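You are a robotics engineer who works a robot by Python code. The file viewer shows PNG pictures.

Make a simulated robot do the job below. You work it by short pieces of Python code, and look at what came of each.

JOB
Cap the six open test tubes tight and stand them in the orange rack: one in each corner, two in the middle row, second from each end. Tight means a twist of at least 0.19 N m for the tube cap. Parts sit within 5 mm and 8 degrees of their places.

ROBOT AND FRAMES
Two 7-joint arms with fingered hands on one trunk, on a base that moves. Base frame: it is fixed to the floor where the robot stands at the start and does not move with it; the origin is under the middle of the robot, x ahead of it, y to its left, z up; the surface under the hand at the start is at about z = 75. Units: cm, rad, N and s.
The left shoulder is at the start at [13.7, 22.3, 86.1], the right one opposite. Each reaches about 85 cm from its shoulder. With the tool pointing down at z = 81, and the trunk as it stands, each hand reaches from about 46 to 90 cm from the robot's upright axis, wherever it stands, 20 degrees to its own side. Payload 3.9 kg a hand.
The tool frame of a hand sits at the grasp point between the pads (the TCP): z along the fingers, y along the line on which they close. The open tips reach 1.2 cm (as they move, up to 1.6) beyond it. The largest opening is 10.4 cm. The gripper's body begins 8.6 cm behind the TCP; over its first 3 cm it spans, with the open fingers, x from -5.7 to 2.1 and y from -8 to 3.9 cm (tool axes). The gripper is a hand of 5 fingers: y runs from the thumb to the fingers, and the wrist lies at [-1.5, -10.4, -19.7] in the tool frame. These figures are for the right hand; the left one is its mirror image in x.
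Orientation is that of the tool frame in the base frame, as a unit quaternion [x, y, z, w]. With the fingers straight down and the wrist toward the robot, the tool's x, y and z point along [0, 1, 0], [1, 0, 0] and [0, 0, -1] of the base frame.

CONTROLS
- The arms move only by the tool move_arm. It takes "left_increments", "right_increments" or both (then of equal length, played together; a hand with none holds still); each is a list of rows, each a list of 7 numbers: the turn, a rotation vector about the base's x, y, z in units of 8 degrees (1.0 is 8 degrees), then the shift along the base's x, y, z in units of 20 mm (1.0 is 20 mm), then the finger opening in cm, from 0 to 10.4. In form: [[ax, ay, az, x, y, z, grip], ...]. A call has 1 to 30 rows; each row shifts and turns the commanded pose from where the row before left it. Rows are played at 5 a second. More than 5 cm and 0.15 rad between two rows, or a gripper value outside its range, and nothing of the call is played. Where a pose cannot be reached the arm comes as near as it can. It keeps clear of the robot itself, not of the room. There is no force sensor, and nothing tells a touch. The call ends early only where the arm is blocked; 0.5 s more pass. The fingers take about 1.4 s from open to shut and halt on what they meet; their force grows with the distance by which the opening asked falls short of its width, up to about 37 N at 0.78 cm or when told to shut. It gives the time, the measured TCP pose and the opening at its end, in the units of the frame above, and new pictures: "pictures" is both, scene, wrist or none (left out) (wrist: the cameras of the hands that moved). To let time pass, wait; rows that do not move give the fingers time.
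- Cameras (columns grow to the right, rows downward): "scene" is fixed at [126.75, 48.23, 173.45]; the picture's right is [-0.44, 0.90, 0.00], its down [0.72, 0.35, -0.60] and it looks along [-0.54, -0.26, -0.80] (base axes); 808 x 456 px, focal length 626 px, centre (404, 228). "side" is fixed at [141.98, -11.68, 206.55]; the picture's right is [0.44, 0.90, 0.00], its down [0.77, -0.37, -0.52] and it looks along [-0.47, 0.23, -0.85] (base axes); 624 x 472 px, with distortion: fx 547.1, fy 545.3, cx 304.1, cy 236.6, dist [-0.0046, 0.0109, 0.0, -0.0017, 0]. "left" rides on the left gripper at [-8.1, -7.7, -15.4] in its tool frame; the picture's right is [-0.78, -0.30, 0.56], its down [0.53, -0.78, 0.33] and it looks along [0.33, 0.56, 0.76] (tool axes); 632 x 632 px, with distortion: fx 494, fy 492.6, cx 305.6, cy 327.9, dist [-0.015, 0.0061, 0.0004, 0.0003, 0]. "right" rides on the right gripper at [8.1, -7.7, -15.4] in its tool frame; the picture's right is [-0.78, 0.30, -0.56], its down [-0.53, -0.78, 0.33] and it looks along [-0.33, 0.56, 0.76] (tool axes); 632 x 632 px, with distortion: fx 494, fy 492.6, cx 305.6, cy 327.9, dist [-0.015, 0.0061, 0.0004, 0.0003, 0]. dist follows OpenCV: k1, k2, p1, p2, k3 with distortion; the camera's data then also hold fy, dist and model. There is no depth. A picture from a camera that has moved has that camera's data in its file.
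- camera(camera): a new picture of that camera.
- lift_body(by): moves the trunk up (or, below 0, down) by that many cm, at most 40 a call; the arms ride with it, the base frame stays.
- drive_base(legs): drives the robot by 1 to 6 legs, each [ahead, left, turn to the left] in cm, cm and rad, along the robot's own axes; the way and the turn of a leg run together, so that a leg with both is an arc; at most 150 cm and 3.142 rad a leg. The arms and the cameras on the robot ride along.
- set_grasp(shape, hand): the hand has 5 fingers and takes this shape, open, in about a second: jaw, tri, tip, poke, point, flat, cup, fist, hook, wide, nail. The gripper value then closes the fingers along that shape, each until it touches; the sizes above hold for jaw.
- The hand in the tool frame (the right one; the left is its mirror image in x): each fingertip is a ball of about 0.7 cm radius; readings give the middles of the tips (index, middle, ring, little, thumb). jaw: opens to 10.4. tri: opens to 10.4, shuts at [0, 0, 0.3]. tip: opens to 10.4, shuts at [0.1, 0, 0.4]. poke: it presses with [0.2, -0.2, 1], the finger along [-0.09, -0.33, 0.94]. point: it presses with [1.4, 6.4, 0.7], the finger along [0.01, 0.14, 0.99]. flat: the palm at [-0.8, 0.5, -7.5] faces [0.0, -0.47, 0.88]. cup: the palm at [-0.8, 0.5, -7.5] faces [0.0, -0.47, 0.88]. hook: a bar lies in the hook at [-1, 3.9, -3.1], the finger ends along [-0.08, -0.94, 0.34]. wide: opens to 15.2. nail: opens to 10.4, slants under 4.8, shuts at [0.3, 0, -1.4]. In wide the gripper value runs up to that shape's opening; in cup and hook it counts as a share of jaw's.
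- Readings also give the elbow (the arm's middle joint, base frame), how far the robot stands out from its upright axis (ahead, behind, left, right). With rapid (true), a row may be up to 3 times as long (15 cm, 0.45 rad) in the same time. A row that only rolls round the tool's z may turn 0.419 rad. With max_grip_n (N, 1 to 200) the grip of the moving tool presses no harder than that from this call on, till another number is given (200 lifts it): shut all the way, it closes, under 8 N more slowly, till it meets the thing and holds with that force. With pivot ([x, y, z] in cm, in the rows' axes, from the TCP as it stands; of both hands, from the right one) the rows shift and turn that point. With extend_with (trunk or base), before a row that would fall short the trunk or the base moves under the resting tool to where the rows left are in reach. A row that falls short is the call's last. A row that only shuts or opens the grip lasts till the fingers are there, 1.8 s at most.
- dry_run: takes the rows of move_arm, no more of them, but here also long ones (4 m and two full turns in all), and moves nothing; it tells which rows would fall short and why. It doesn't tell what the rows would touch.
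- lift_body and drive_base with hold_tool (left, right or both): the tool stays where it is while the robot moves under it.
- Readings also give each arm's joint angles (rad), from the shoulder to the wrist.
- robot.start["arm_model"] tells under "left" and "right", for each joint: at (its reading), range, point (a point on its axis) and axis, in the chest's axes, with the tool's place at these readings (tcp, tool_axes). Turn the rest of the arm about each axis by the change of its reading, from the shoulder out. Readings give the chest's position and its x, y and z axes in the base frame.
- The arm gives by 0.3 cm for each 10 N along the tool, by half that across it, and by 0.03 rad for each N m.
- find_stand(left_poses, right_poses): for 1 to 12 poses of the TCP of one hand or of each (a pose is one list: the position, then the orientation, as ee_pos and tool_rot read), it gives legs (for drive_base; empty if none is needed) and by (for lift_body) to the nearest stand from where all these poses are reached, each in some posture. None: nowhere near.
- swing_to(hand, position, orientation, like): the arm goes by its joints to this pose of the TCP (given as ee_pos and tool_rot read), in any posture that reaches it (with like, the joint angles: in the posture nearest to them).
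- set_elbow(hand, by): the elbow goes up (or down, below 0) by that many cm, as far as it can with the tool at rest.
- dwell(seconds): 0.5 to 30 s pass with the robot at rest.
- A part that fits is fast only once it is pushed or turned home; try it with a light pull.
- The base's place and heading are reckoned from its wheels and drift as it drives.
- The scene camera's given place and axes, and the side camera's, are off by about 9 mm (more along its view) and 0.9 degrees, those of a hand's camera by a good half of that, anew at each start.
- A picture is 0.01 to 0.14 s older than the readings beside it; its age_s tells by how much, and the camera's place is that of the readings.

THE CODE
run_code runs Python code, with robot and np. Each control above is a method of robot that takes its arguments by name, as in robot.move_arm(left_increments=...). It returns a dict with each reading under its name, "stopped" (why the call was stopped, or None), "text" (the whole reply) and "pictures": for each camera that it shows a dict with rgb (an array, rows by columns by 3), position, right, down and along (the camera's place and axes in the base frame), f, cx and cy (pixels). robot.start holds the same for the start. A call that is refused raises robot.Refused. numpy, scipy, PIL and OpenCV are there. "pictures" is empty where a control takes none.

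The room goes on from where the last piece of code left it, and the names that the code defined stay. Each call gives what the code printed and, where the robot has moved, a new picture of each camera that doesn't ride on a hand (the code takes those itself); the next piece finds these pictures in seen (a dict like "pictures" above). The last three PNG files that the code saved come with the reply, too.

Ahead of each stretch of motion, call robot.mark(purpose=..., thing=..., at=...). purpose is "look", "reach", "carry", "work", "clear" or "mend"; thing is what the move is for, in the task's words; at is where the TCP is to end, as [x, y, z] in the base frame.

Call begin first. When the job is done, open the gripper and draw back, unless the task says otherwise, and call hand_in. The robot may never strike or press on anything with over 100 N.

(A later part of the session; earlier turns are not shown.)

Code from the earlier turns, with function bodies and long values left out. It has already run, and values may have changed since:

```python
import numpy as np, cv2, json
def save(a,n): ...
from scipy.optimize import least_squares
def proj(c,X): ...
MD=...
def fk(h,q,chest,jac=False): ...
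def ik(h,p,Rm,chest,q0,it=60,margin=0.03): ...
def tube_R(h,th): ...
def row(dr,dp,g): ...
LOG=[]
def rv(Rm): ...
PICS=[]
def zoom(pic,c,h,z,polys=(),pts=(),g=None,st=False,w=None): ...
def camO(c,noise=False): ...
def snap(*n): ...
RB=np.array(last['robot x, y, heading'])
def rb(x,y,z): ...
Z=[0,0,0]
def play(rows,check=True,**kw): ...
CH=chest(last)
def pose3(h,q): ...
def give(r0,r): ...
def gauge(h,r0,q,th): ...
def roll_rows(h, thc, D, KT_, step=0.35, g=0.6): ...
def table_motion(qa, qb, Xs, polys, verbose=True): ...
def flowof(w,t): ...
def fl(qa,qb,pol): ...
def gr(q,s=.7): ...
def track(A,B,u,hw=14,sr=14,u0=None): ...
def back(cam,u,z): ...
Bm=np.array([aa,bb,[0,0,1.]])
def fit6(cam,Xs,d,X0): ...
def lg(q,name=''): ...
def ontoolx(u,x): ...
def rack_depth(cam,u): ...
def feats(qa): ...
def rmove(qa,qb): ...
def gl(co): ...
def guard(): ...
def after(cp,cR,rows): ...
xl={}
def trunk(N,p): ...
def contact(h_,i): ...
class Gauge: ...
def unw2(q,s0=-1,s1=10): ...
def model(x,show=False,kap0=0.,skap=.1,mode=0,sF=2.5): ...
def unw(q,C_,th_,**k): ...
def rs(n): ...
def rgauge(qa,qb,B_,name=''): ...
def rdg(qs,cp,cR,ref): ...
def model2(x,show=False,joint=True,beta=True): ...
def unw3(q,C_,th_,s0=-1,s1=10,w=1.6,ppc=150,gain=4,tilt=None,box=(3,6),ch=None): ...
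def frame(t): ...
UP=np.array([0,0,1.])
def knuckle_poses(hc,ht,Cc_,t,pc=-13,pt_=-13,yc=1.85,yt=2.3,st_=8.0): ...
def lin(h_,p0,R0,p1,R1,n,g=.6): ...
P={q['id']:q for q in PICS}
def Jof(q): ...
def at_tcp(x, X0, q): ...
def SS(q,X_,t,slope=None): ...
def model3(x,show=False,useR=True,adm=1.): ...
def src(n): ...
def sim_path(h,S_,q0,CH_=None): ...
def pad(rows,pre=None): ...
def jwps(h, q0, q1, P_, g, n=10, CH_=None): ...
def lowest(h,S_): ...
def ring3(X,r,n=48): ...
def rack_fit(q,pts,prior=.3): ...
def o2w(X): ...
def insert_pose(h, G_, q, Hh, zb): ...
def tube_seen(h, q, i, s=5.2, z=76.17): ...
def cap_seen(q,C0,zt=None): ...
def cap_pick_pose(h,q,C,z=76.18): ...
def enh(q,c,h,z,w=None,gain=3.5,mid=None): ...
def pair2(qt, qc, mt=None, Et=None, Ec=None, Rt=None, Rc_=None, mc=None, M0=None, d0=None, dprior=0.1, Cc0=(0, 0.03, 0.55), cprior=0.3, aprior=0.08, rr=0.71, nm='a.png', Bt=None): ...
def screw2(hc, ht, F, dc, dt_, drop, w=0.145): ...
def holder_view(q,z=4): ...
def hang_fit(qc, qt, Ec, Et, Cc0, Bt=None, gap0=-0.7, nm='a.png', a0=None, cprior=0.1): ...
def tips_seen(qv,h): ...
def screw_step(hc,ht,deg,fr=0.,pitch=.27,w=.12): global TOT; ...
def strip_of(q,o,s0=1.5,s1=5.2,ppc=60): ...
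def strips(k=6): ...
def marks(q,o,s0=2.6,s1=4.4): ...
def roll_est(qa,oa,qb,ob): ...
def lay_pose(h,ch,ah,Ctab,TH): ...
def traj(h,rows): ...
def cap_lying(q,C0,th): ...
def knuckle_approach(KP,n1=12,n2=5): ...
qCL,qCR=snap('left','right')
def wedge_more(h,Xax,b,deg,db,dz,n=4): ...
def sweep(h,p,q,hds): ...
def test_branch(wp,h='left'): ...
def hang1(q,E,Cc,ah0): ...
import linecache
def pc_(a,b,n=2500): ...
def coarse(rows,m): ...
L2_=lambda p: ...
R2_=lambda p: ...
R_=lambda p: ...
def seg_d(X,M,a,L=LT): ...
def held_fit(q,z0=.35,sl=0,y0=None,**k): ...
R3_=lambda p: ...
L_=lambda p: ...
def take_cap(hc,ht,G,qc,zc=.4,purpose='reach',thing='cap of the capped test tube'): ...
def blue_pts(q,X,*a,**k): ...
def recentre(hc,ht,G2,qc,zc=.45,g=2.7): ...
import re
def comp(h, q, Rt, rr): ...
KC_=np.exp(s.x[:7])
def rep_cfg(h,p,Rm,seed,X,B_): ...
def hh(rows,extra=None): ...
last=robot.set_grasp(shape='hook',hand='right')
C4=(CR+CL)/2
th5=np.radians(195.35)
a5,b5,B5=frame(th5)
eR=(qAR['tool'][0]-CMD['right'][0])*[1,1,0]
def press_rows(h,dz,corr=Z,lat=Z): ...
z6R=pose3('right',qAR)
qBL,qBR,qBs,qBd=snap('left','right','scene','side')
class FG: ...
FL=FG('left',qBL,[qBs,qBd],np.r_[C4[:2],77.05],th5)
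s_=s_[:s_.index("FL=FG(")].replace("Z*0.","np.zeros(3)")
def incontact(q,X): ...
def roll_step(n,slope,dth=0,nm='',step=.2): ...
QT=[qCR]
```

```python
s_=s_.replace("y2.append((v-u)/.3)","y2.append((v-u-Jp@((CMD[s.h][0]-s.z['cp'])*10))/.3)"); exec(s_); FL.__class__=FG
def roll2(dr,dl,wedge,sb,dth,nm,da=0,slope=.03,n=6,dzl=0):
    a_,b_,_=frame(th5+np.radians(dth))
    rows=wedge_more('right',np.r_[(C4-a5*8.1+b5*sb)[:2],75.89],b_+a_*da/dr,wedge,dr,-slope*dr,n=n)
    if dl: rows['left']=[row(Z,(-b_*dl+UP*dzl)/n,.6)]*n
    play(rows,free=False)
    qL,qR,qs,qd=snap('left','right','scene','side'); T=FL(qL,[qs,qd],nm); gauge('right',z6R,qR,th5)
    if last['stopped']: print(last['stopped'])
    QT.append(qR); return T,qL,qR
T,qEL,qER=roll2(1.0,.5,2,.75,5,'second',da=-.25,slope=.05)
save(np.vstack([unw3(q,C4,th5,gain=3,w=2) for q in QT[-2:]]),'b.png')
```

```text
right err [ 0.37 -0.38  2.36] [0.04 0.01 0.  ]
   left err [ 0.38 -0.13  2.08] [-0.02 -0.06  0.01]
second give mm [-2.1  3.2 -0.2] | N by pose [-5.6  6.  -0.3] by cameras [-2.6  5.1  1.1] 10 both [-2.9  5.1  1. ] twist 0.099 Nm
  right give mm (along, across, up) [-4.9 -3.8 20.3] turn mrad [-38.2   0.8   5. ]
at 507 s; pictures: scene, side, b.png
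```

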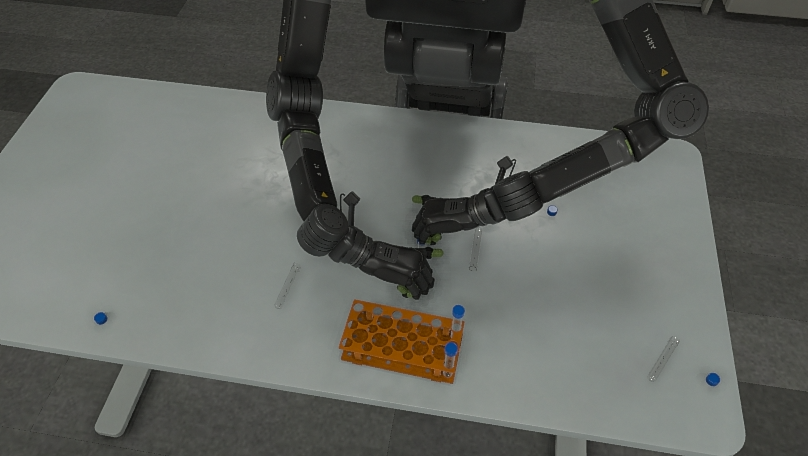

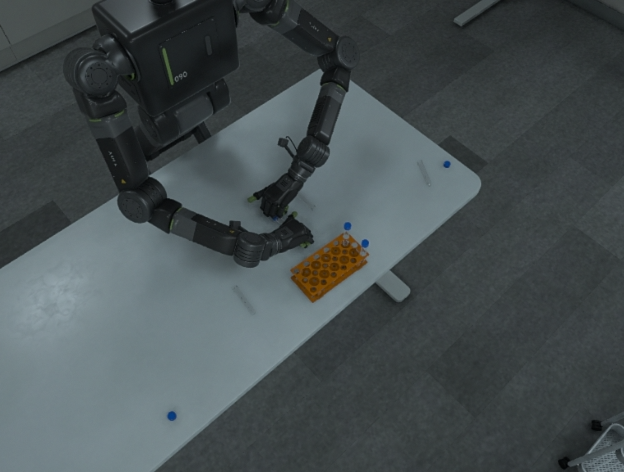

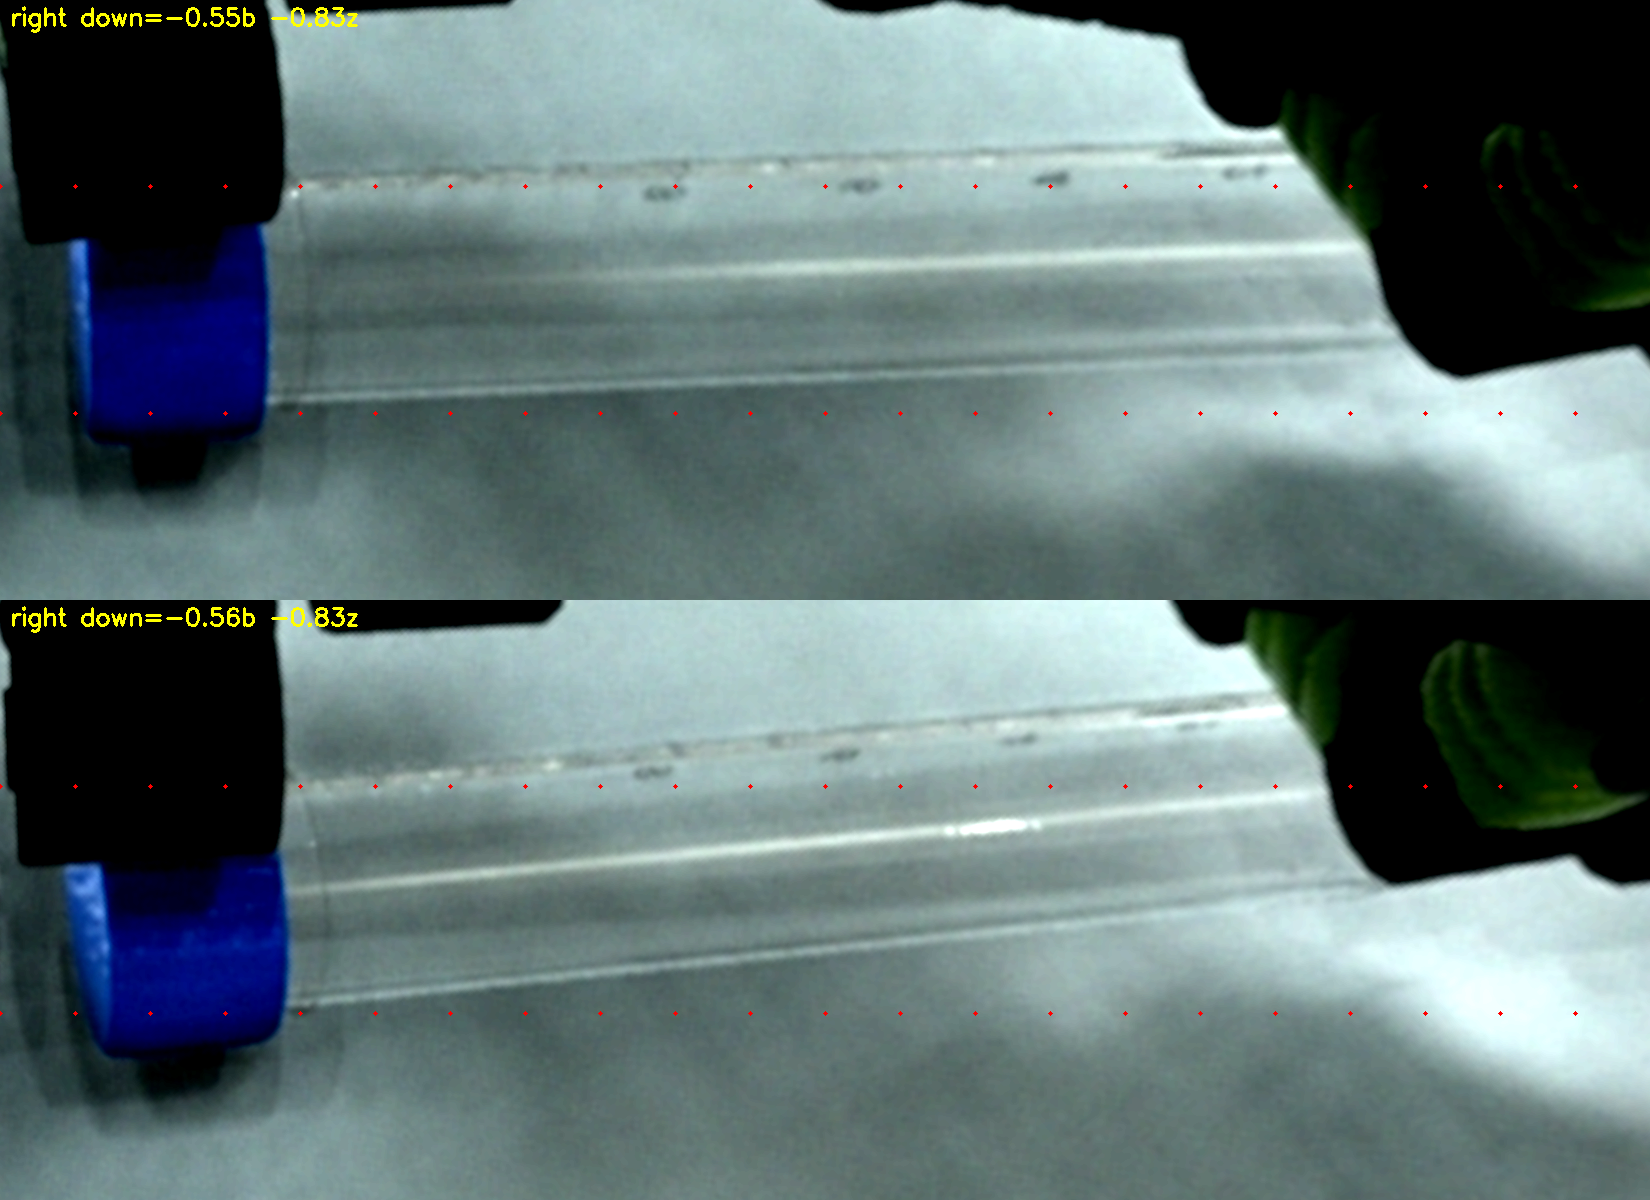

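```python
T1R=[q for q in PICS if q['name']=='right' and 370<q['state']['time']<390]; T1L=[q for q in PICS if q['name']=='left' and 370<q['state']['time']<390]
print([q['state']['time'] for q in T1R],[q['state']['time'] for q in T1L])
t1=np.radians(170.1); C1_=cap_lying(T1R[0],np.array([61.7,20.8,76.1]),t1); print(C1_)
for q in T1R+T1L: print(q['name'],q['state']['time'],q['tool'][0],np.round(frame(t1)[2]@rv(q['tool'][1]@tube_R(q['name'],t1).T)*57.3,1),q['state'][q['name']+'_fingertips'][0 if q['name']=='right' else 2])
for r in LOG:
    if 379<r['time']<386: print(r['time'],r['stopped'],r['text'][:420].replace('\n',' ') if r['stopped'] else '')
sel=[q for q in T1R if 376<q['state']['time']<383]
save(np.vstack([unw3(q,C1_,t1,gain=3.5,w=1.65) for q in sel][:4]),'a.png')
```

```text
[371.5, 375.4, 377.3, 379.5, 380.9, 382.2, 386.2] [371.5, 375.4, 377.3, 379.5, 380.9, 382.2, 386.2]
[61.92 20.69 76.09]
right 371.5 [71.13 18.97 80.35] [-7.6  0.  -0.3] [0.84, 3.24, -1.64]
right 375.4 [70.47 17.38 73.72] [-13.6  -5.2   0.5] [0.89, 0.23, -5.14]
right 377.3 [70.68 17.69 73.27] [-16.6  -4.5   0.5] [0.82, 0.08, -5.39]
right 379.5 [70.94 19.1  73.38] [-16.4  -4.6   0.5] [0.68, 0.12, -5.39]
right 380.9 [70.91 19.89 73.41] [-15.9  -4.6   0.7] [0.68, 0.12, -5.39]
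right 382.2 [71.43 20.52 74.06] [-18.5  -3.6   0.5] [0.77, 0.2, -4.41]
right 386.2 [70.55 20.61 79.72] [ 0.7 -0.5  8.7] [0.9, 5.42, 0.45]
left 371.5 [56.04 25.14 81.77] [13.2 -0.1 -0.1] [2.8, 3.29, -1.5]
left 375.4 [59.13 22.52 74.24] [13.3 -0.1 -0. ] [2.7, -0.25, -5.4]
left 377.3 [59.08 22.14 73.51] [14.7 -3.  -0.4] [2.76, -0.09, -5.59]
left 379.5 [59.11 22.53 73.54] [14.7 -3.3  0.1] [2.7, -0.23, -5.54]
left 380.9 [59.24 22.58 73.6 ] [14.7 -3.3  0.3] [2.7, -0.23, -5.54]
left 382.2 [59.74 22.83 73.62] [15.4 -4.2  0.4] [2.72, -0.17, -4.84]
left 386.2 [57.54 20.82 82.17] [-0.3  1.3  8.2] [2.49, -0.71, -5.48]
379.5 None 
380.9 None 
382.2 stopped in row 4 (right hand): the arm was blocked; the commanded pose is now the measured one time: 382.2 left_ee_pos: [59.78, 22.79, 73.55] left_tool_rot: [0.987, -0.082, 0.025, 0.138] left_grip_width: 0.33 left_shape: hook left_fingertips: [[-0.78, 0.12, -5.24], [1.05, 0.2, -4.92], [2.72, -0.17, -4.84], [4.36, -0.29, -6.15], [-4.96, 4.77, -4.2]] left_joint angles: [1.211, 0.56, -2.065, 1.508, -0.559, 0.602, 1.182] left_elbow: [46.48, 54.72, 109.63] right_ee_pos: [71.42, 20.58, 74.05] right_tool_rot: [0.08, 
384.4 None
at 507 s; pictures: a.png
```

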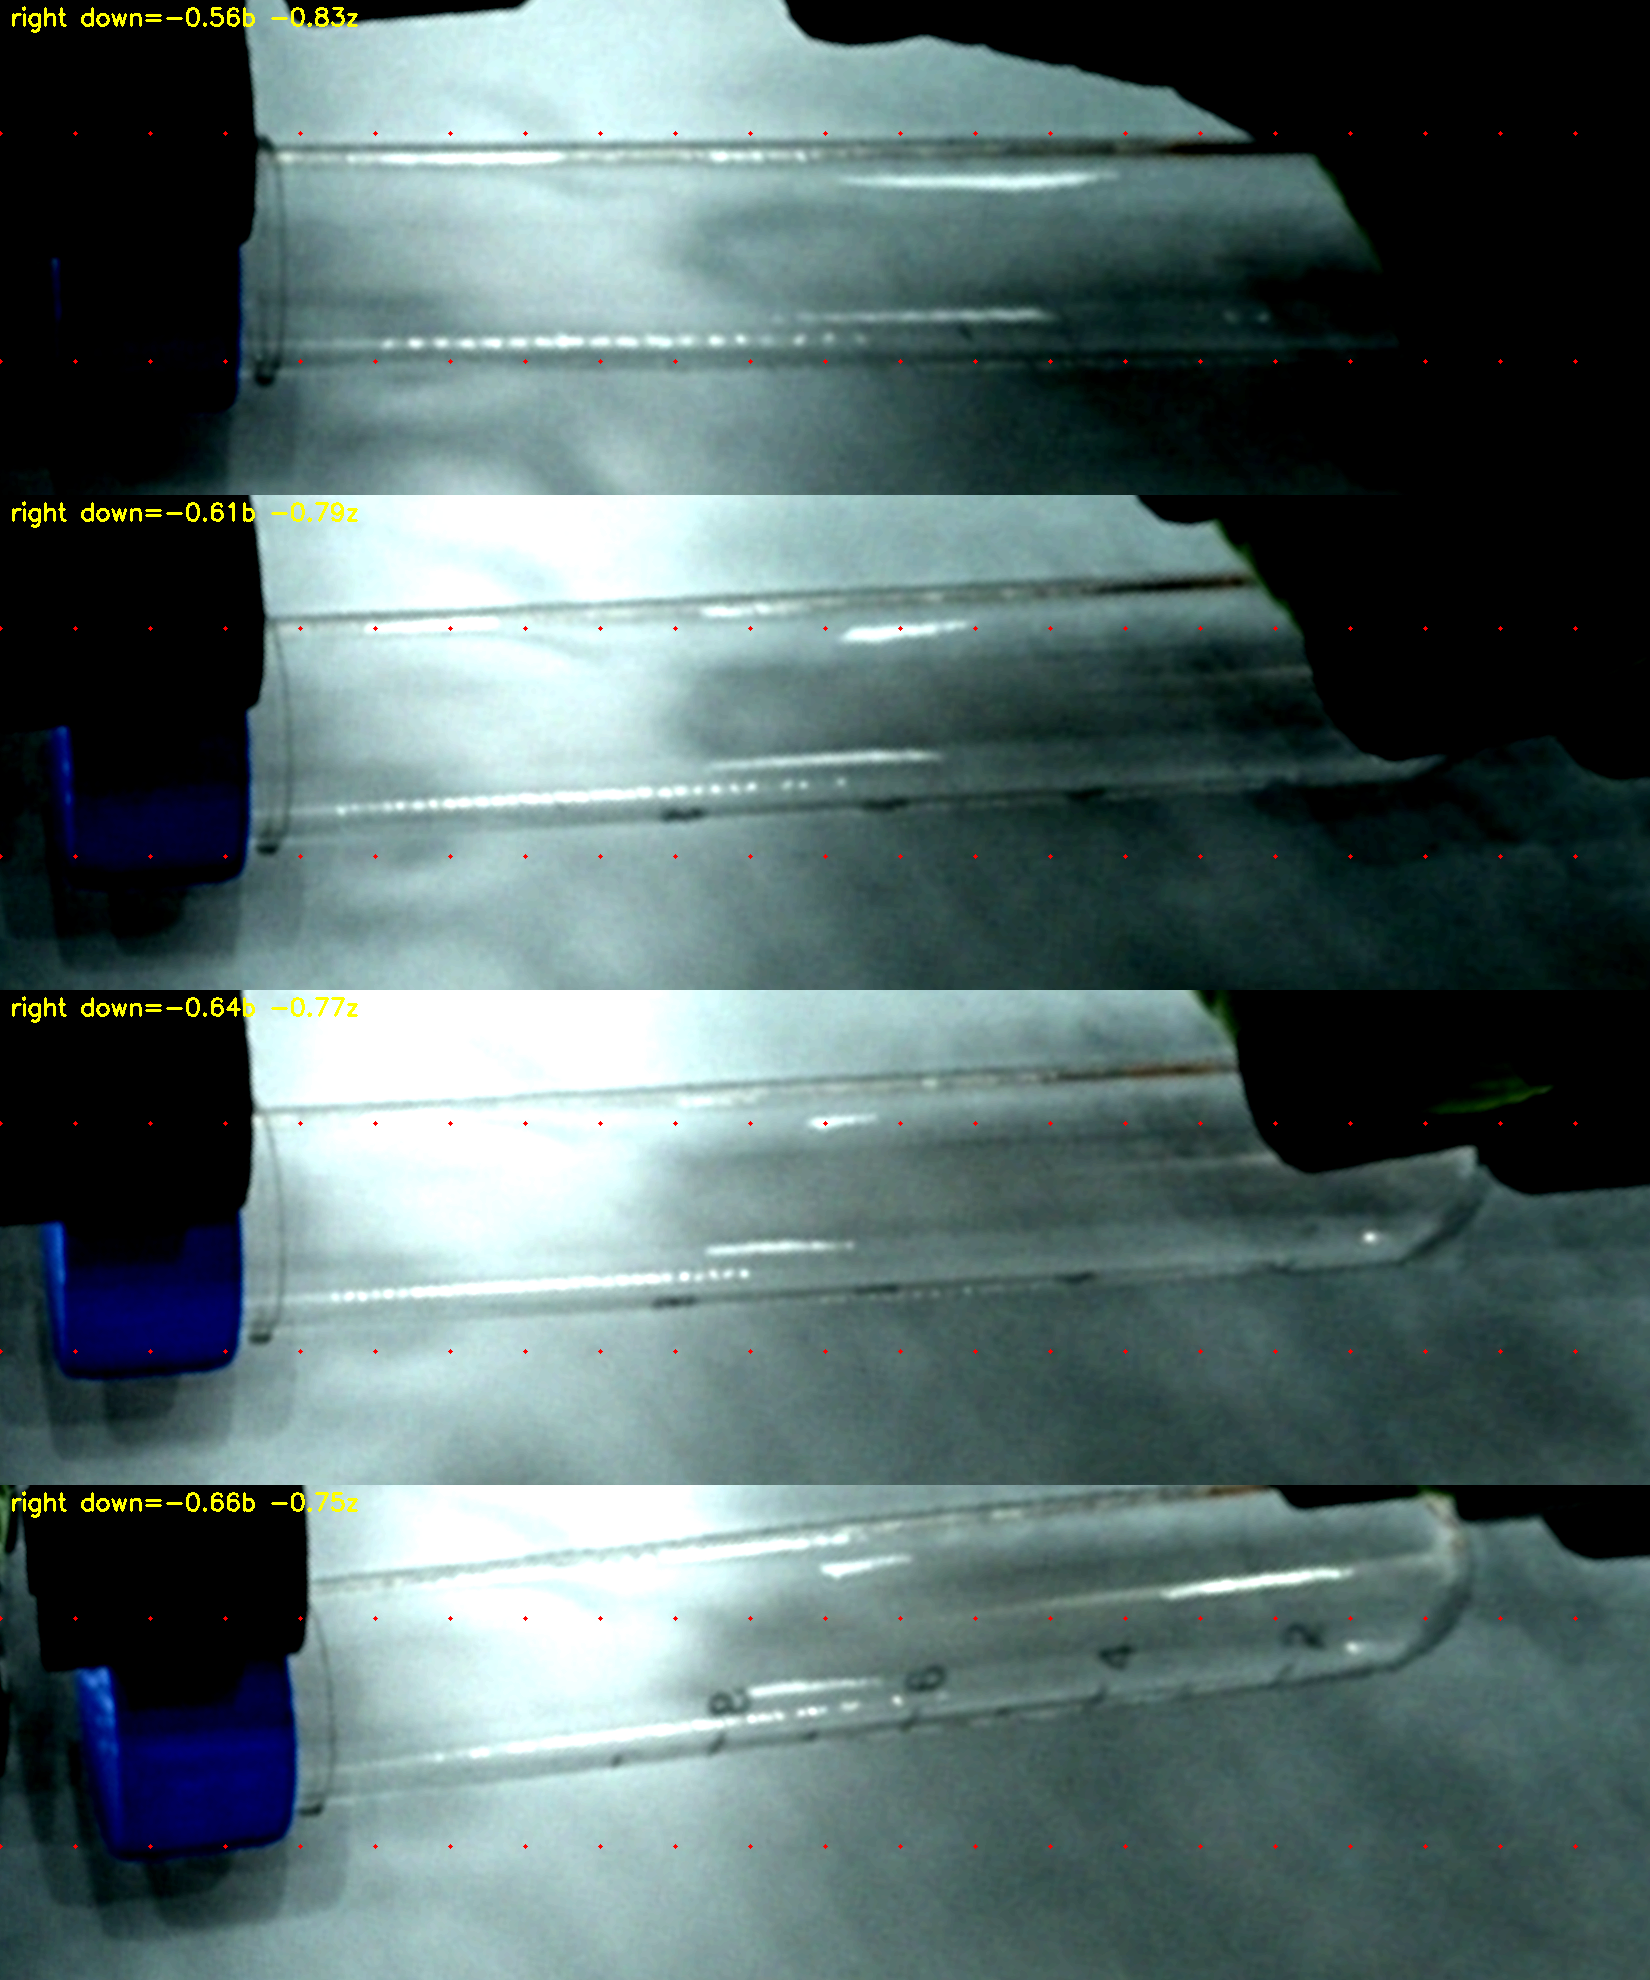

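```python
for k in range(40,200):
    s=''.join(linecache.getlines(f'code{k}'))
    if ('play(' in s or 'set_grasp' in s) and 'linecache' not in s:
        L2=[l.strip() for l in s.split('\n') if re.search(r'set_grasp|robot\.mark|max_grip_n',l) and not l.startswith('def')]
        out=[]
        for l in L2:
            m=re.search(r"thing='([^']*)'",l); g=re.search(r"set_grasp\(([^)]*)\)",l); n=re.search(r"max_grip_n=(\w+)",l)
            out.append(m.group(1)[:70] if m else 'G:'+g.group(1).replace('shape=','').replace('hand=','') if g else 'N'+n.group(1) if n else '')
        print(k,' | '.join(out))
```

```text
41 first cap onto the tube
43 
44 
45 
46 screw the first cap on
47 
48 
51 
52 
54 
55 N30
58 first test tube, which fell onto the table | N10
59 NN | first test tube, upright for tightening
61 first cap, to tighten it
62 N15
63 first tube, to hold it in a hook grip for tightening | G:'hook','right'
66 N8
67 N10
68 N22
69 tighten the first cap
71 N200
72 
79 test tube and its cap: clear the thumb for tightening
85 test tube: wedge it in the hook for tightening
86 tighten the cap of the test tube
88 test tube: wedge it in the hook for tightening
89 tighten the cap of the test tube | N20
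90 test tube: take the side load off
92 tube cap: pinch it squarely again
93 tube cap: pinch it squarely again | N5 | tube cap: light pull to check the grip
94 test tube: let go with the hook | N15
95 
96 test tube: hold it for tightening | G:'tri','right'
98 test tube: hold it for tightening
99 hold the test tube firmly | NN
102 test tube: let go with the right hand
104 G:'hook','right'
105 test tube: hold it for tightening | hold the test tube firmly | N200
106 tighten the cap of the test tube
111 test tube: change grip to lay it down for tightening | G:'tri','right'
112 test tube | N8
113 tube cap: let go | N6
114 capped test tube: lay it on the table for tightening | N3
115 capped test tube: let go on the table | tube and cap: press them on the table to tighten | G:'hook','right' | G:'hook','left'
117 tube and cap: press them on the table to tighten | N200
120 press tube and cap on the table to tighten the cap
123 tube and cap: level the knuckles over them | press tube and cap on the table to tighten the cap
124 roll the tube under the knuckle to tighten its cap
129 tube cap (tighten by rolling the tube on the table)
133 test tube (lift the knuckle off to change to the fingertips) | G:'tri','right'
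134 test tube (to roll it tight under the fingertips)
135 N200
137 tube cap (tighten by rolling the tube on the table)
138 test tube (set the fingertips on its top)
139 tube cap (tighten by rolling the tube on the table)
147 test tube (change back to the knuckle to tighten it) | G:'hook','right'
148 test tube (knuckle on it to tighten the cap)
149 tube cap (tighten by rolling the tube on the table)
151 
155 test tube (hold it with the fingertips while the cap is rolled) | G:'tri','right'
156 test tube (hold it for tightening)
157 hold the test tube firmly on the table | N22
158 tube cap (tighten by rolling it on the table)
161 test tube (change back to the knuckle to tighten it) | N200 | G:'hook','right'
162 test tube (knuckle on it to tighten the cap) | tube cap (tighten by rolling the tube on the table)
165 tube cap (tighten by rolling the tube on the table)
166 
167 
170 tube cap (last tightening stroke)
171 
176 first test tube, capped tight | N9
177 first test tube, upright to hand it over
183 cap of the capped test tube
185 N15
189 right hand lets go of the capped tube
194 capped test tube to the far left corner of the rack
197 
199
at 507 s; pictures: none, as the robot has not moved
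```

```python
for r in LOG:
    if r.get('stopped'): print(r['time'],r['stopped'][:70])
def armrel(h,ts,th):
    B_=frame(th)[2]; rs=[[r for r in LOG if abs(r['time']-t)<.06][-1] for t in ts]; qs=[[q for q in PICS if q['name']==h and abs(q['state']['time']-t)<.06] for t in ts]
    out=[]
    for r,ql in zip(rs,qs):
        S_=[r]+[q['state'] for q in PICS if abs(q['state']['time']-r['time'])<.06]
        Q=np.unique(np.array([s[h+'_joint angles'] for s in S_]),axis=0); p=np.mean([fk(h,q,CH)[0] for q in Q],0); ch_=np.mean(np.unique([s['chest position'] for s in S_],axis=0),0)
        pm=np.mean(np.unique([s[h+'_ee_pos'] for s in S_],axis=0),0); out.append((p,pm,ch_))
        print(h,r['time'],len(Q),'arm-only mm',np.round(B_@(p-out[0][0])*10,1),'pose mm',np.round(B_@(pm-out[0][1])*10,1),'chest',np.round(ch_,2),'z axis',r.get('chest z'),r['stopped'] and 'STOP')
print([k for k in LOG[-1].keys()])
armrel('left',[377.3,379.5,380.9,382.2],t1); armrel('right',[377.3,379.5,380.9,382.2],t1)
print([r['time'] for r in LOG if 235<r['time']<275])
```

```text
255.3 stopped in row 3 (right hand): the arm was blocked; the commanded pose
268.4 stopped in row 13 (right hand): the arm was blocked; the commanded pos
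382.2 stopped in row 4 (right hand): the arm was blocked; the commanded pose
['stopped', 'text', 'time', 'left_ee_pos', 'left_tool_rot', 'left_grip_width', 'left_shape', 'left_fingertips', 'left_joint angles', 'left_elbow', 'right_ee_pos', 'right_tool_rot', 'right_grip_width', 'right_shape', 'right_fingertips', 'right_joint angles', 'right_elbow', "left joints allow a turn about the tool's z of", "right joints allow a turn about the tool's z of", 'trunk travel left (down, up)', 'robot x, y, heading', 'stands out', 'chest position', 'chest axes']
left 377.3 1 arm-only mm [0. 0. 0.] pose mm [0. 0. 0.] chest [ 26.39   9.5  121.12] z axis None None
left 379.5 1 arm-only mm [ 0.7  3.1 -0.1] pose mm [-0.2  4.2  0.8] chest [ 26.38   9.52 121.1 ] z axis None None
left 380.9 1 arm-only mm [-0.3  3.1  0.4] pose mm [-1.3  5.1  1.2] chest [ 26.35   9.54 121.1 ] z axis None None
left 382.2 1 arm-only mm [0.9 4.3 4.5] pose mm [-6.4  7.8  1.1] chest [ 27.26   9.87 120.96] z axis None STOP
right 377.3 1 arm-only mm [0. 0. 0.] pose mm [0. 0. 0.] chest [ 26.39   9.5  121.12] z axis None None
right 379.5 1 arm-only mm [-0.9 13.2  0.7] pose mm [-0.2 13.7  0.3] chest [ 26.38   9.52 121.1 ] z axis None None
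right 380.9 1 arm-only mm [ 0.6 20.9  0.7] pose mm [ 1.2 22.3  1. ] chest [ 26.35   9.54 121.1 ] z axis None None
right 382.2 1 arm-only mm [ 0.3 25.8 12. ] pose mm [-2.3 29.7  7.7] chest [ 27.26   9.87 120.96] z axis None STOP
[237.6, 239.0, 241.1, 242.2, 244.7, 246.4, 252.6, 254.2, 255.3, 257.9, 259.8, 261.4, 262.8, 265.1, 268.4, 270.5]
at 507 s; pictures: none, as the robot has not moved
```

```python
armrel('left',[265.1,268.4],np.radians(177))
for i in xl: print(i,P[i]['state']['time'],np.round(Bm@(xl[i]-xl[175])[3:],1),np.round(Bm@(xl[i]-xl[175])[:3],1))
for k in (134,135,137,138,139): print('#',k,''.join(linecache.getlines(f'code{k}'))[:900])
for q in PICS:
    if q['name']=='right' and 198<=q['id']<=216: s=q['state']; print(q['id'],s['time'],s['right_shape'],q['tool'][0],s['right_grip_width'],[s['right_fingertips'][k] for k in(0,1,4)])
```

```text
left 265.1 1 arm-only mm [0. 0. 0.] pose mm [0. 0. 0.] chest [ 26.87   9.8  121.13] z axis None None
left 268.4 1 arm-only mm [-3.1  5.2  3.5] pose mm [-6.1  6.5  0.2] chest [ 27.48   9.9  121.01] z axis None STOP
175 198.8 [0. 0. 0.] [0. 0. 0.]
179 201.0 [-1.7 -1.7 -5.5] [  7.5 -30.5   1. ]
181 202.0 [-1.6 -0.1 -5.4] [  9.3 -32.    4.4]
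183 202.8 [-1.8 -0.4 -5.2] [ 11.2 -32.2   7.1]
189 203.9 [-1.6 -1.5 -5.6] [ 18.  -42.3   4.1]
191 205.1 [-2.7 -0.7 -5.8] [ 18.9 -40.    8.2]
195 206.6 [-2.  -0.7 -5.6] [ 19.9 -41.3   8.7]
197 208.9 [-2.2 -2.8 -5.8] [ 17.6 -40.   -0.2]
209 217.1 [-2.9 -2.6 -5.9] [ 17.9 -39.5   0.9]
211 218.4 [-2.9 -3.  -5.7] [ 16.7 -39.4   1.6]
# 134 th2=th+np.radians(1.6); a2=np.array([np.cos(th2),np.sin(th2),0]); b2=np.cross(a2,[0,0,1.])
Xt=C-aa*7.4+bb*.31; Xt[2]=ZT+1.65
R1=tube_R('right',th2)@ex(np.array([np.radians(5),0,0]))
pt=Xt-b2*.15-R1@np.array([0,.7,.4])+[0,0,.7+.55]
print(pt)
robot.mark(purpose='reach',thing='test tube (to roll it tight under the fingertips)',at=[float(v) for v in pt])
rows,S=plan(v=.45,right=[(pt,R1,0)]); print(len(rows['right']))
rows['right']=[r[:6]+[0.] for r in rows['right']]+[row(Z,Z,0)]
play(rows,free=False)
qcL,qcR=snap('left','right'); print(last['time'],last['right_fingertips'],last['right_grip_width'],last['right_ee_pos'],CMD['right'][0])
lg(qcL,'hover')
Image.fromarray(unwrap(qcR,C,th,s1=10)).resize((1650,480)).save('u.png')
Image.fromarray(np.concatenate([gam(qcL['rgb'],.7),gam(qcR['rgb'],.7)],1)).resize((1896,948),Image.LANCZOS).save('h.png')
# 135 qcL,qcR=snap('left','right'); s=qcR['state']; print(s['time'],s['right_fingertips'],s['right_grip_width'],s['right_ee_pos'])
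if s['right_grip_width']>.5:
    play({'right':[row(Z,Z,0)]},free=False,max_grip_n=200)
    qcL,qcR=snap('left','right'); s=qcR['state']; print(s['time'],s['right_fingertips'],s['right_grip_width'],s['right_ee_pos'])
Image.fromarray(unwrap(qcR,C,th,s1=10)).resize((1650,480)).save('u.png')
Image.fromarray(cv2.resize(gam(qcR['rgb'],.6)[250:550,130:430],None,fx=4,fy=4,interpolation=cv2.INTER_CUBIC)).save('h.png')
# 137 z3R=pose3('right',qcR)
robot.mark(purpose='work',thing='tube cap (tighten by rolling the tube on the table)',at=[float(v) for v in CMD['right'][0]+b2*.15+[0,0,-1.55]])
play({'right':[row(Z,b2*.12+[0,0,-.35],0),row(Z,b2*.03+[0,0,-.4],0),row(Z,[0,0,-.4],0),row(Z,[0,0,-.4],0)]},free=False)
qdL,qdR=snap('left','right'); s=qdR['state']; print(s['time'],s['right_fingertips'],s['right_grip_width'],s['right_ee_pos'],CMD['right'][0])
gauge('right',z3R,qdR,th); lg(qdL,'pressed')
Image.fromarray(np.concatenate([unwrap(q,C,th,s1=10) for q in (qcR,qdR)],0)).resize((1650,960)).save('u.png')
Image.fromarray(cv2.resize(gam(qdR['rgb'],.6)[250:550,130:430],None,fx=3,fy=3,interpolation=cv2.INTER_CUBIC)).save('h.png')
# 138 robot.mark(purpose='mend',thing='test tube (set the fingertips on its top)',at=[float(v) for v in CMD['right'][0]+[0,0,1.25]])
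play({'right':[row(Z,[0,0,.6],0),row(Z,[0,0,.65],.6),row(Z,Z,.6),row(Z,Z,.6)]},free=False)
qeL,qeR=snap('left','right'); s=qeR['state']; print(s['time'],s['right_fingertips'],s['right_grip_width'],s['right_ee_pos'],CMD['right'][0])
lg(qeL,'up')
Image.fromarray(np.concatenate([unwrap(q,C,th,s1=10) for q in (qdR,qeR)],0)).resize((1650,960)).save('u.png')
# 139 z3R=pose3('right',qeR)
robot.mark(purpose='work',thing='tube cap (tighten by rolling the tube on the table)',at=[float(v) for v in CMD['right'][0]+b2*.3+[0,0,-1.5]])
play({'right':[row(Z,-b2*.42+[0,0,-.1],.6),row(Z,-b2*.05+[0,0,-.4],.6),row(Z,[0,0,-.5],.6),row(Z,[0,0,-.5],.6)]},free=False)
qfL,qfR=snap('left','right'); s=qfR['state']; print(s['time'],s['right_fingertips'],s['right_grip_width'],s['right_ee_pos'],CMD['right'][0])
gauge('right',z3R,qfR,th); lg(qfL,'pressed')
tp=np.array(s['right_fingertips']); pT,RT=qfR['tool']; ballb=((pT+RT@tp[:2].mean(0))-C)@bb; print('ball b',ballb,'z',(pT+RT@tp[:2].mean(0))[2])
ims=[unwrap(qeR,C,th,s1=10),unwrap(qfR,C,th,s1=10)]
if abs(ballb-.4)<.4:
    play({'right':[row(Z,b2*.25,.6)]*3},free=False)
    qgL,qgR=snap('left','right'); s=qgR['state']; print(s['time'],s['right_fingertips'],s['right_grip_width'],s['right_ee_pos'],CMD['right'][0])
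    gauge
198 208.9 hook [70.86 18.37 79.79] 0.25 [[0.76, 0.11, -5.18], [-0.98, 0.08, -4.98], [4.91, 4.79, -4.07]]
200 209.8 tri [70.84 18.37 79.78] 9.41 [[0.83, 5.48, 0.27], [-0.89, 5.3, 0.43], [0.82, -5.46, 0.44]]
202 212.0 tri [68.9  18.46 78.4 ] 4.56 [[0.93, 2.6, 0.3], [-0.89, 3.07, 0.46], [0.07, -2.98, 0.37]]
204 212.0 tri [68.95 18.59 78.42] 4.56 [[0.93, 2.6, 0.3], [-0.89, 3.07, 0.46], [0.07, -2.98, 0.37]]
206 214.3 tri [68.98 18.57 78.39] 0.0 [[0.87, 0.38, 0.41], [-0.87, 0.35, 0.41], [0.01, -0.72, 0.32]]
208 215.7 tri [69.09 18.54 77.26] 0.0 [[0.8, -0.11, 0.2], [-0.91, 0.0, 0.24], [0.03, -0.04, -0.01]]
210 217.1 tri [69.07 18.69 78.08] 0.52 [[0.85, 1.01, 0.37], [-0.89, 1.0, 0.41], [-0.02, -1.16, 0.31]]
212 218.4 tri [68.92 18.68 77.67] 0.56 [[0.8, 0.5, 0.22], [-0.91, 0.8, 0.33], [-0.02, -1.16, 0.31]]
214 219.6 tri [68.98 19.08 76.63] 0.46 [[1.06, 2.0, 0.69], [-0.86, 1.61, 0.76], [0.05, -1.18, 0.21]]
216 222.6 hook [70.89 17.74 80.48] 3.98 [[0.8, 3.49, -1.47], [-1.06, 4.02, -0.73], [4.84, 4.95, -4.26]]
at 507 s; pictures: none, as the robot has not moved
```

```python
print(CH[0],[np.round(fk(h,last[h+'_joint angles'],CH)[2][0],1) for h in('left','right')],last['stands out'],last['trunk travel left (down, up)'],RB)
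def parts(h,q,Rt,rr):
    J=fk(h,q,CH,jac=True)[3].copy(); J[:3]/=100; W=np.r_[UP,np.cross(rr/100,UP)]; return J[2]*KC_*(J.T@W)
print('now R',np.round(parts('right',last['right_joint angles'],qER['tool'][1],np.r_[(C4-a5*8.1+b5)[:2],76.7]-qER['tool'][0]),3),'L',np.round(parts('left',last['left_joint angles'],qEL['tool'][1],np.r_[C4[:2],77]-qEL['tool'][0]),3))
def best(h,p,Rm,X,seeds):
    o=[]
    for sd in seeds:
        q,ok=ik(h,p,Rm,CH,sd,it=80)
        if ok: o.append((comp(h,q,Rm,X-p)[2,2],np.round(q,2)))
    return min(o,key=lambda t:t[0]) if o else (9,None)
SD=[[1.1,.6,-1.8,1.5,-1.,.4,2.2],[.4,.3,-.5,1.5,-1.9,1.2,1.8],[1.5,.6,-2.2,1.9,.8,-.9,1.],[.7,.7,-1.4,1.8,1.5,-.6,-.9],[1.2,.5,-2.,1.5,-.55,.6,1.2]]
for fx,fy in[(34,2),(26,0),(26,-10),(20,-8),(20,0),(34,-14)]:
    for t in(165,195,225):
        X=rb(fx,fy,76.09); TH_=np.radians(t); a_,b_,B_=frame(TH_); K_=knuckle_poses('left','right',X,TH_,yt=2.45,st_=8.1,pt_=-9)
        l=best('left',*K_['left'],X+UP,SD); r=best('right',*K_['right'],X-a_*8.1+UP*.6,SD)
        print(fx,fy,t,'L %.2f R %.2f'%(l[0],r[0]),l[1],r[1])
```

```text
[ 27.32   9.69 121.02] [array([ 26.9,  25.4, 120.9]), array([ 34.9,  -4.3, 120.9])] [48.6, 35.5, 49.1, 34.5] [-32.5, 6.6] [29.55 10.19  0.26]
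now R [0.05 0.06 0.01 0.02 0.07 0.   0.  ] L [ 0.03  0.03  0.04  0.01  0.01  0.01 -0.  ]
34 2 165 L 0.39 R 0.41 [ 1.48  0.29 -2.53  1.43  0.1   0.65  0.79] [ 1.5   0.37 -2.54  1.71 -0.56 -0.43  2.13]
34 2 195 L 0.39 R 0.42 [ 1.26  0.6  -2.19  1.73 -0.54  0.13  1.49] [ 1.49  0.21 -2.54  1.35  0.72  0.32  0.6 ]
34 2 225 L 0.40 R 0.42 [ 1.4   0.39 -2.53  1.93 -0.57 -0.66  2.06] [ 1.39 -0.01 -2.5   0.9   0.11  0.83  0.92]
26 0 165 L 0.37 R 0.39 [ 1.47  0.31 -2.53  1.71  0.14  0.39  0.71] [ 1.43  0.51 -2.52  1.95 -0.49 -0.61  1.87]
26 0 195 L 0.37 R 0.39 [ 1.27  0.55 -2.34  1.95 -0.57 -0.16  1.52] [ 1.35  0.5  -2.27  1.67 -0.55  0.05  1.56]
26 0 225 L 0.40 R 0.40 [ 1.24  0.38 -2.49  2.08 -0.49 -0.89  1.84] [ 1.48  0.12 -2.51  1.36  0.15  0.53  0.82]
26 -10 165 L 0.38 R 0.38 [ 1.47  0.01 -2.54  1.58  0.47  0.35  0.62] [ 1.22  0.98 -2.22  1.95 -0.48 -0.27  1.48]
26 -10 195 L 0.38 R 0.39 [ 1.42  0.05 -2.54  1.83 -0.74 -0.42  2.12] [ 1.29  0.79 -2.17  1.69 -0.59  0.25  1.39]
26 -10 225 L 0.41 R 0.39 [ 1.3  -0.02 -2.49  1.93 -0.25 -0.99  1.98] [ 1.5   0.37 -2.53  1.45  0.03  0.6   0.74]
20 -8 165 L 0.36 R 0.37 [ 1.31  0.23 -2.33  1.79 -0.69  0.17  1.55] [ 1.16  0.98 -2.28  2.09 -0.54 -0.46  1.46]
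20 -8 195 L 0.38 R 0.36 [ 1.33  0.13 -2.53  1.99 -0.57 -0.55  1.81] [ 1.32  0.78 -2.31  1.88 -0.63  0.03  1.43]
20 -8 225 L 0.42 R 0.38 [ 1.15  0.04 -2.48  2.05 -0.32 -1.16  1.85] [ 1.5   0.38 -2.53  1.67  0.02  0.39  0.73]
20 0 165 L 0.35 R 0.38 [ 1.3   0.48 -2.34  1.88 -0.73  0.26  1.41] [ 1.34  0.54 -2.53  2.09 -0.49 -0.78  1.76]
20 0 195 L 0.36 R 0.37 [ 1.3   0.44 -2.54  2.07 -0.74 -0.43  1.72] [ 1.38  0.49 -2.39  1.86 -0.56 -0.15  1.57]
20 0 225 L 0.40 R 0.38 [ 1.12  0.37 -2.5   2.17 -0.53 -1.06  1.76] [ 1.5   0.14 -2.54  1.59  0.29  0.34  0.66]
34 -14 165 L 0.40 R 0.40 [ 1.43 -0.11 -2.51  1.19  0.26  0.6   0.93] [ 1.23  0.97 -2.09  1.68 -0.43  0.02  1.46]
34 -14 195 L 0.40 R 0.41 [ 1.31  0.11 -2.26  1.53 -0.43 -0.06  1.72] [ 1.5   0.58 -2.53  1.37  0.32  0.52  0.71]
34 -14 225 L 0.40 R 0.41 [ 1.43 -0.15 -2.52  1.69 -0.21 -0.75  2.17] [ 1.43  0.35 -2.47  1.06 -0.04  0.92  0.78]
at 507 s; pictures: none, as the robot has not moved
```

```python
def ik_elbow(h,p,Rm,q3,seeds):
    o=[]; rg=MD[h]['rg']
    for sd in seeds:
        def f(x):
            pp,RR_,_=fk(h,x,CH); return np.r_[pp-p,rv(RR_@Rm.T)*20,(x[2]-q3)*5]
        s=least_squares(f,np.clip(sd,rg[:,0]+.06,rg[:,1]-.06),bounds=(rg[:,0]+.05,rg[:,1]-.05))
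        if np.abs(s.fun[:6]).max()<.05: o.append(s.x)
    return o[0] if o else None
def err_per_N(h,q,Rm,rr,b_,sg):
    return np.linalg.norm(comp(h,q,Rm,rr)[:3]@(UP+sg*.25*b_))
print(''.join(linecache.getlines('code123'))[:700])
res_=[]
for fx in(16,20,24):
  for fy in(-14,-7,0):
    for t in(165,185,205):
        X=rb(fx,fy,76.09); TH_=np.radians(t); a_,b_,B_=frame(TH_); K_=knuckle_poses('left','right',X,TH_,yt=2.45,st_=8.3,pt_=-9,pc=-9); v=[]
        for h,Xc_,sg in(('left',X+UP,1),('right',X-a_*8.3+UP*.7,-1)):
            for q3 in(-1.8,-2.3):
                q=ik_elbow(h,*K_[h],q3,[[1.3,.5,q3,1.8,-.6,.2,1.5],[1.3,.5,q3,1.8,-.6,-.4,1.7]]); v.append(9 if q is None else err_per_N(h,q,K_[h][1],Xc_-K_[h][0],b_,sg))
        print(fx,fy,t,np.round(v,3))
a_,b_,_=frame(th5); print('now',err_per_N('right',last['right_joint angles'],qER['tool'][1],np.r_[(C4-a5*8.1+b5)[:2],76.7]-qER['tool'][0],b_,-1),err_per_N('left',last['left_joint angles'],qEL['tool'][1],np.r_[C4[:2],77]-qEL['tool'][0],b_,1))
```

```text
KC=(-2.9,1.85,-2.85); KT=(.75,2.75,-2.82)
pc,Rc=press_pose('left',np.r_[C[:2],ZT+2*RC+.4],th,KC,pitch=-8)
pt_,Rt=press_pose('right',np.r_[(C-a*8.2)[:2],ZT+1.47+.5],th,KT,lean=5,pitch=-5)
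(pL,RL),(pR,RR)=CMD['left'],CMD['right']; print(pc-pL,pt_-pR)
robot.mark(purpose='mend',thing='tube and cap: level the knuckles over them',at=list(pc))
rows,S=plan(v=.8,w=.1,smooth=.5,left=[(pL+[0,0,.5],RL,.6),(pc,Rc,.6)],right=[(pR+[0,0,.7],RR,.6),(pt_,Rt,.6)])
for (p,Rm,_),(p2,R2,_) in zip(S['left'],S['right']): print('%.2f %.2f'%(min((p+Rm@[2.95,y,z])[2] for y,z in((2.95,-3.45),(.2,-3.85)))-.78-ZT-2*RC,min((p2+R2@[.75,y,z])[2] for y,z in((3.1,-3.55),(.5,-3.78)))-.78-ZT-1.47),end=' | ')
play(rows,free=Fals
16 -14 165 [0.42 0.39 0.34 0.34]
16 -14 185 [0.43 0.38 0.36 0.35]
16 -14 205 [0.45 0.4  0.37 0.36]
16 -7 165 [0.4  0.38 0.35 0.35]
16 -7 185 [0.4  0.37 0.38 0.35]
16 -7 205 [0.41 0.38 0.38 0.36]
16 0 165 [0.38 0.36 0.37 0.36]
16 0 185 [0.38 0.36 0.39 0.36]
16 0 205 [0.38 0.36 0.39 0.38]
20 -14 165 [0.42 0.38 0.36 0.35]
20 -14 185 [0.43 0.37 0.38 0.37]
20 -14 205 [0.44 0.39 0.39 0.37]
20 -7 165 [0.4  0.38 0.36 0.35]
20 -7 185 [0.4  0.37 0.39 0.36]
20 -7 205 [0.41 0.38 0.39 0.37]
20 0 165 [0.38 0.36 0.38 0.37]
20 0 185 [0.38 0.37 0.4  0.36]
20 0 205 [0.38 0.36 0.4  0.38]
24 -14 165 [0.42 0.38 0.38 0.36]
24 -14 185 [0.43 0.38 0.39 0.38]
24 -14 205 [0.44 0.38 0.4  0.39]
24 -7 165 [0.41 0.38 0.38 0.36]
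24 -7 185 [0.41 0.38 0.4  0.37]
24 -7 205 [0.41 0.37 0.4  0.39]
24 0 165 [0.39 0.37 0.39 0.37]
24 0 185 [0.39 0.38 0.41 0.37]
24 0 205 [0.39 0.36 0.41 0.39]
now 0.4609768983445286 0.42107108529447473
at 507 s; pictures: none, as the robot has not moved
```

```python
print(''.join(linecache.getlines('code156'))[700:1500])
sel=[q for q in PICS if q['name']=='right' and 235<q['state']['time']<243]; seen_t=set(); ims=[]
for q in sel:
    s=q['state']
    if s['time'] in seen_t: continue
    seen_t.add(s['time']); print(s['time'],s['right_shape'],q['tool'][0],s['right_grip_width'],[s['right_fingertips'][k] for k in(0,1,4)],'L',s['left_ee_pos'])
    ims.append(zoom(q,(270,385),95,3,g=.55,w=105))
ims=ims[-6:]; ims+=[ims[0]*0]*(6-len(ims)); save(np.vstack([np.hstack(ims[:3]),np.hstack(ims[3:])]),'a.png')
```

```text
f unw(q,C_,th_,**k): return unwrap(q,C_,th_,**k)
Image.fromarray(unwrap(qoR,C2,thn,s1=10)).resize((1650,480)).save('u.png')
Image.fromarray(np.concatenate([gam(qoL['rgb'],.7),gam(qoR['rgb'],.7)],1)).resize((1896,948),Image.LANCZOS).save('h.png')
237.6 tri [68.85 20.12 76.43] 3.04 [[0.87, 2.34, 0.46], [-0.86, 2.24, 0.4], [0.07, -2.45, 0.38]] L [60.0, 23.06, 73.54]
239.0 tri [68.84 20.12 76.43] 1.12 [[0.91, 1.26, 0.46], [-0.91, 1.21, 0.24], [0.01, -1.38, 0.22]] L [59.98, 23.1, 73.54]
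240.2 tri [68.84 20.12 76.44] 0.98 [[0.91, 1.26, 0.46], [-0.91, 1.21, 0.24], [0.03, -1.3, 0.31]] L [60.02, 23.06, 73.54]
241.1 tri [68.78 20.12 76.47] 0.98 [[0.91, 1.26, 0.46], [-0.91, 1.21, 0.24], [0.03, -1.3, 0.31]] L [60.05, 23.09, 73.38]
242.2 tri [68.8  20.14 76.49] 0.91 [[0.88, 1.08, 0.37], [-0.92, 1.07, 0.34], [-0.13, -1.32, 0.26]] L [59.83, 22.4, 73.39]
at 507 s; pictures: a.png
```

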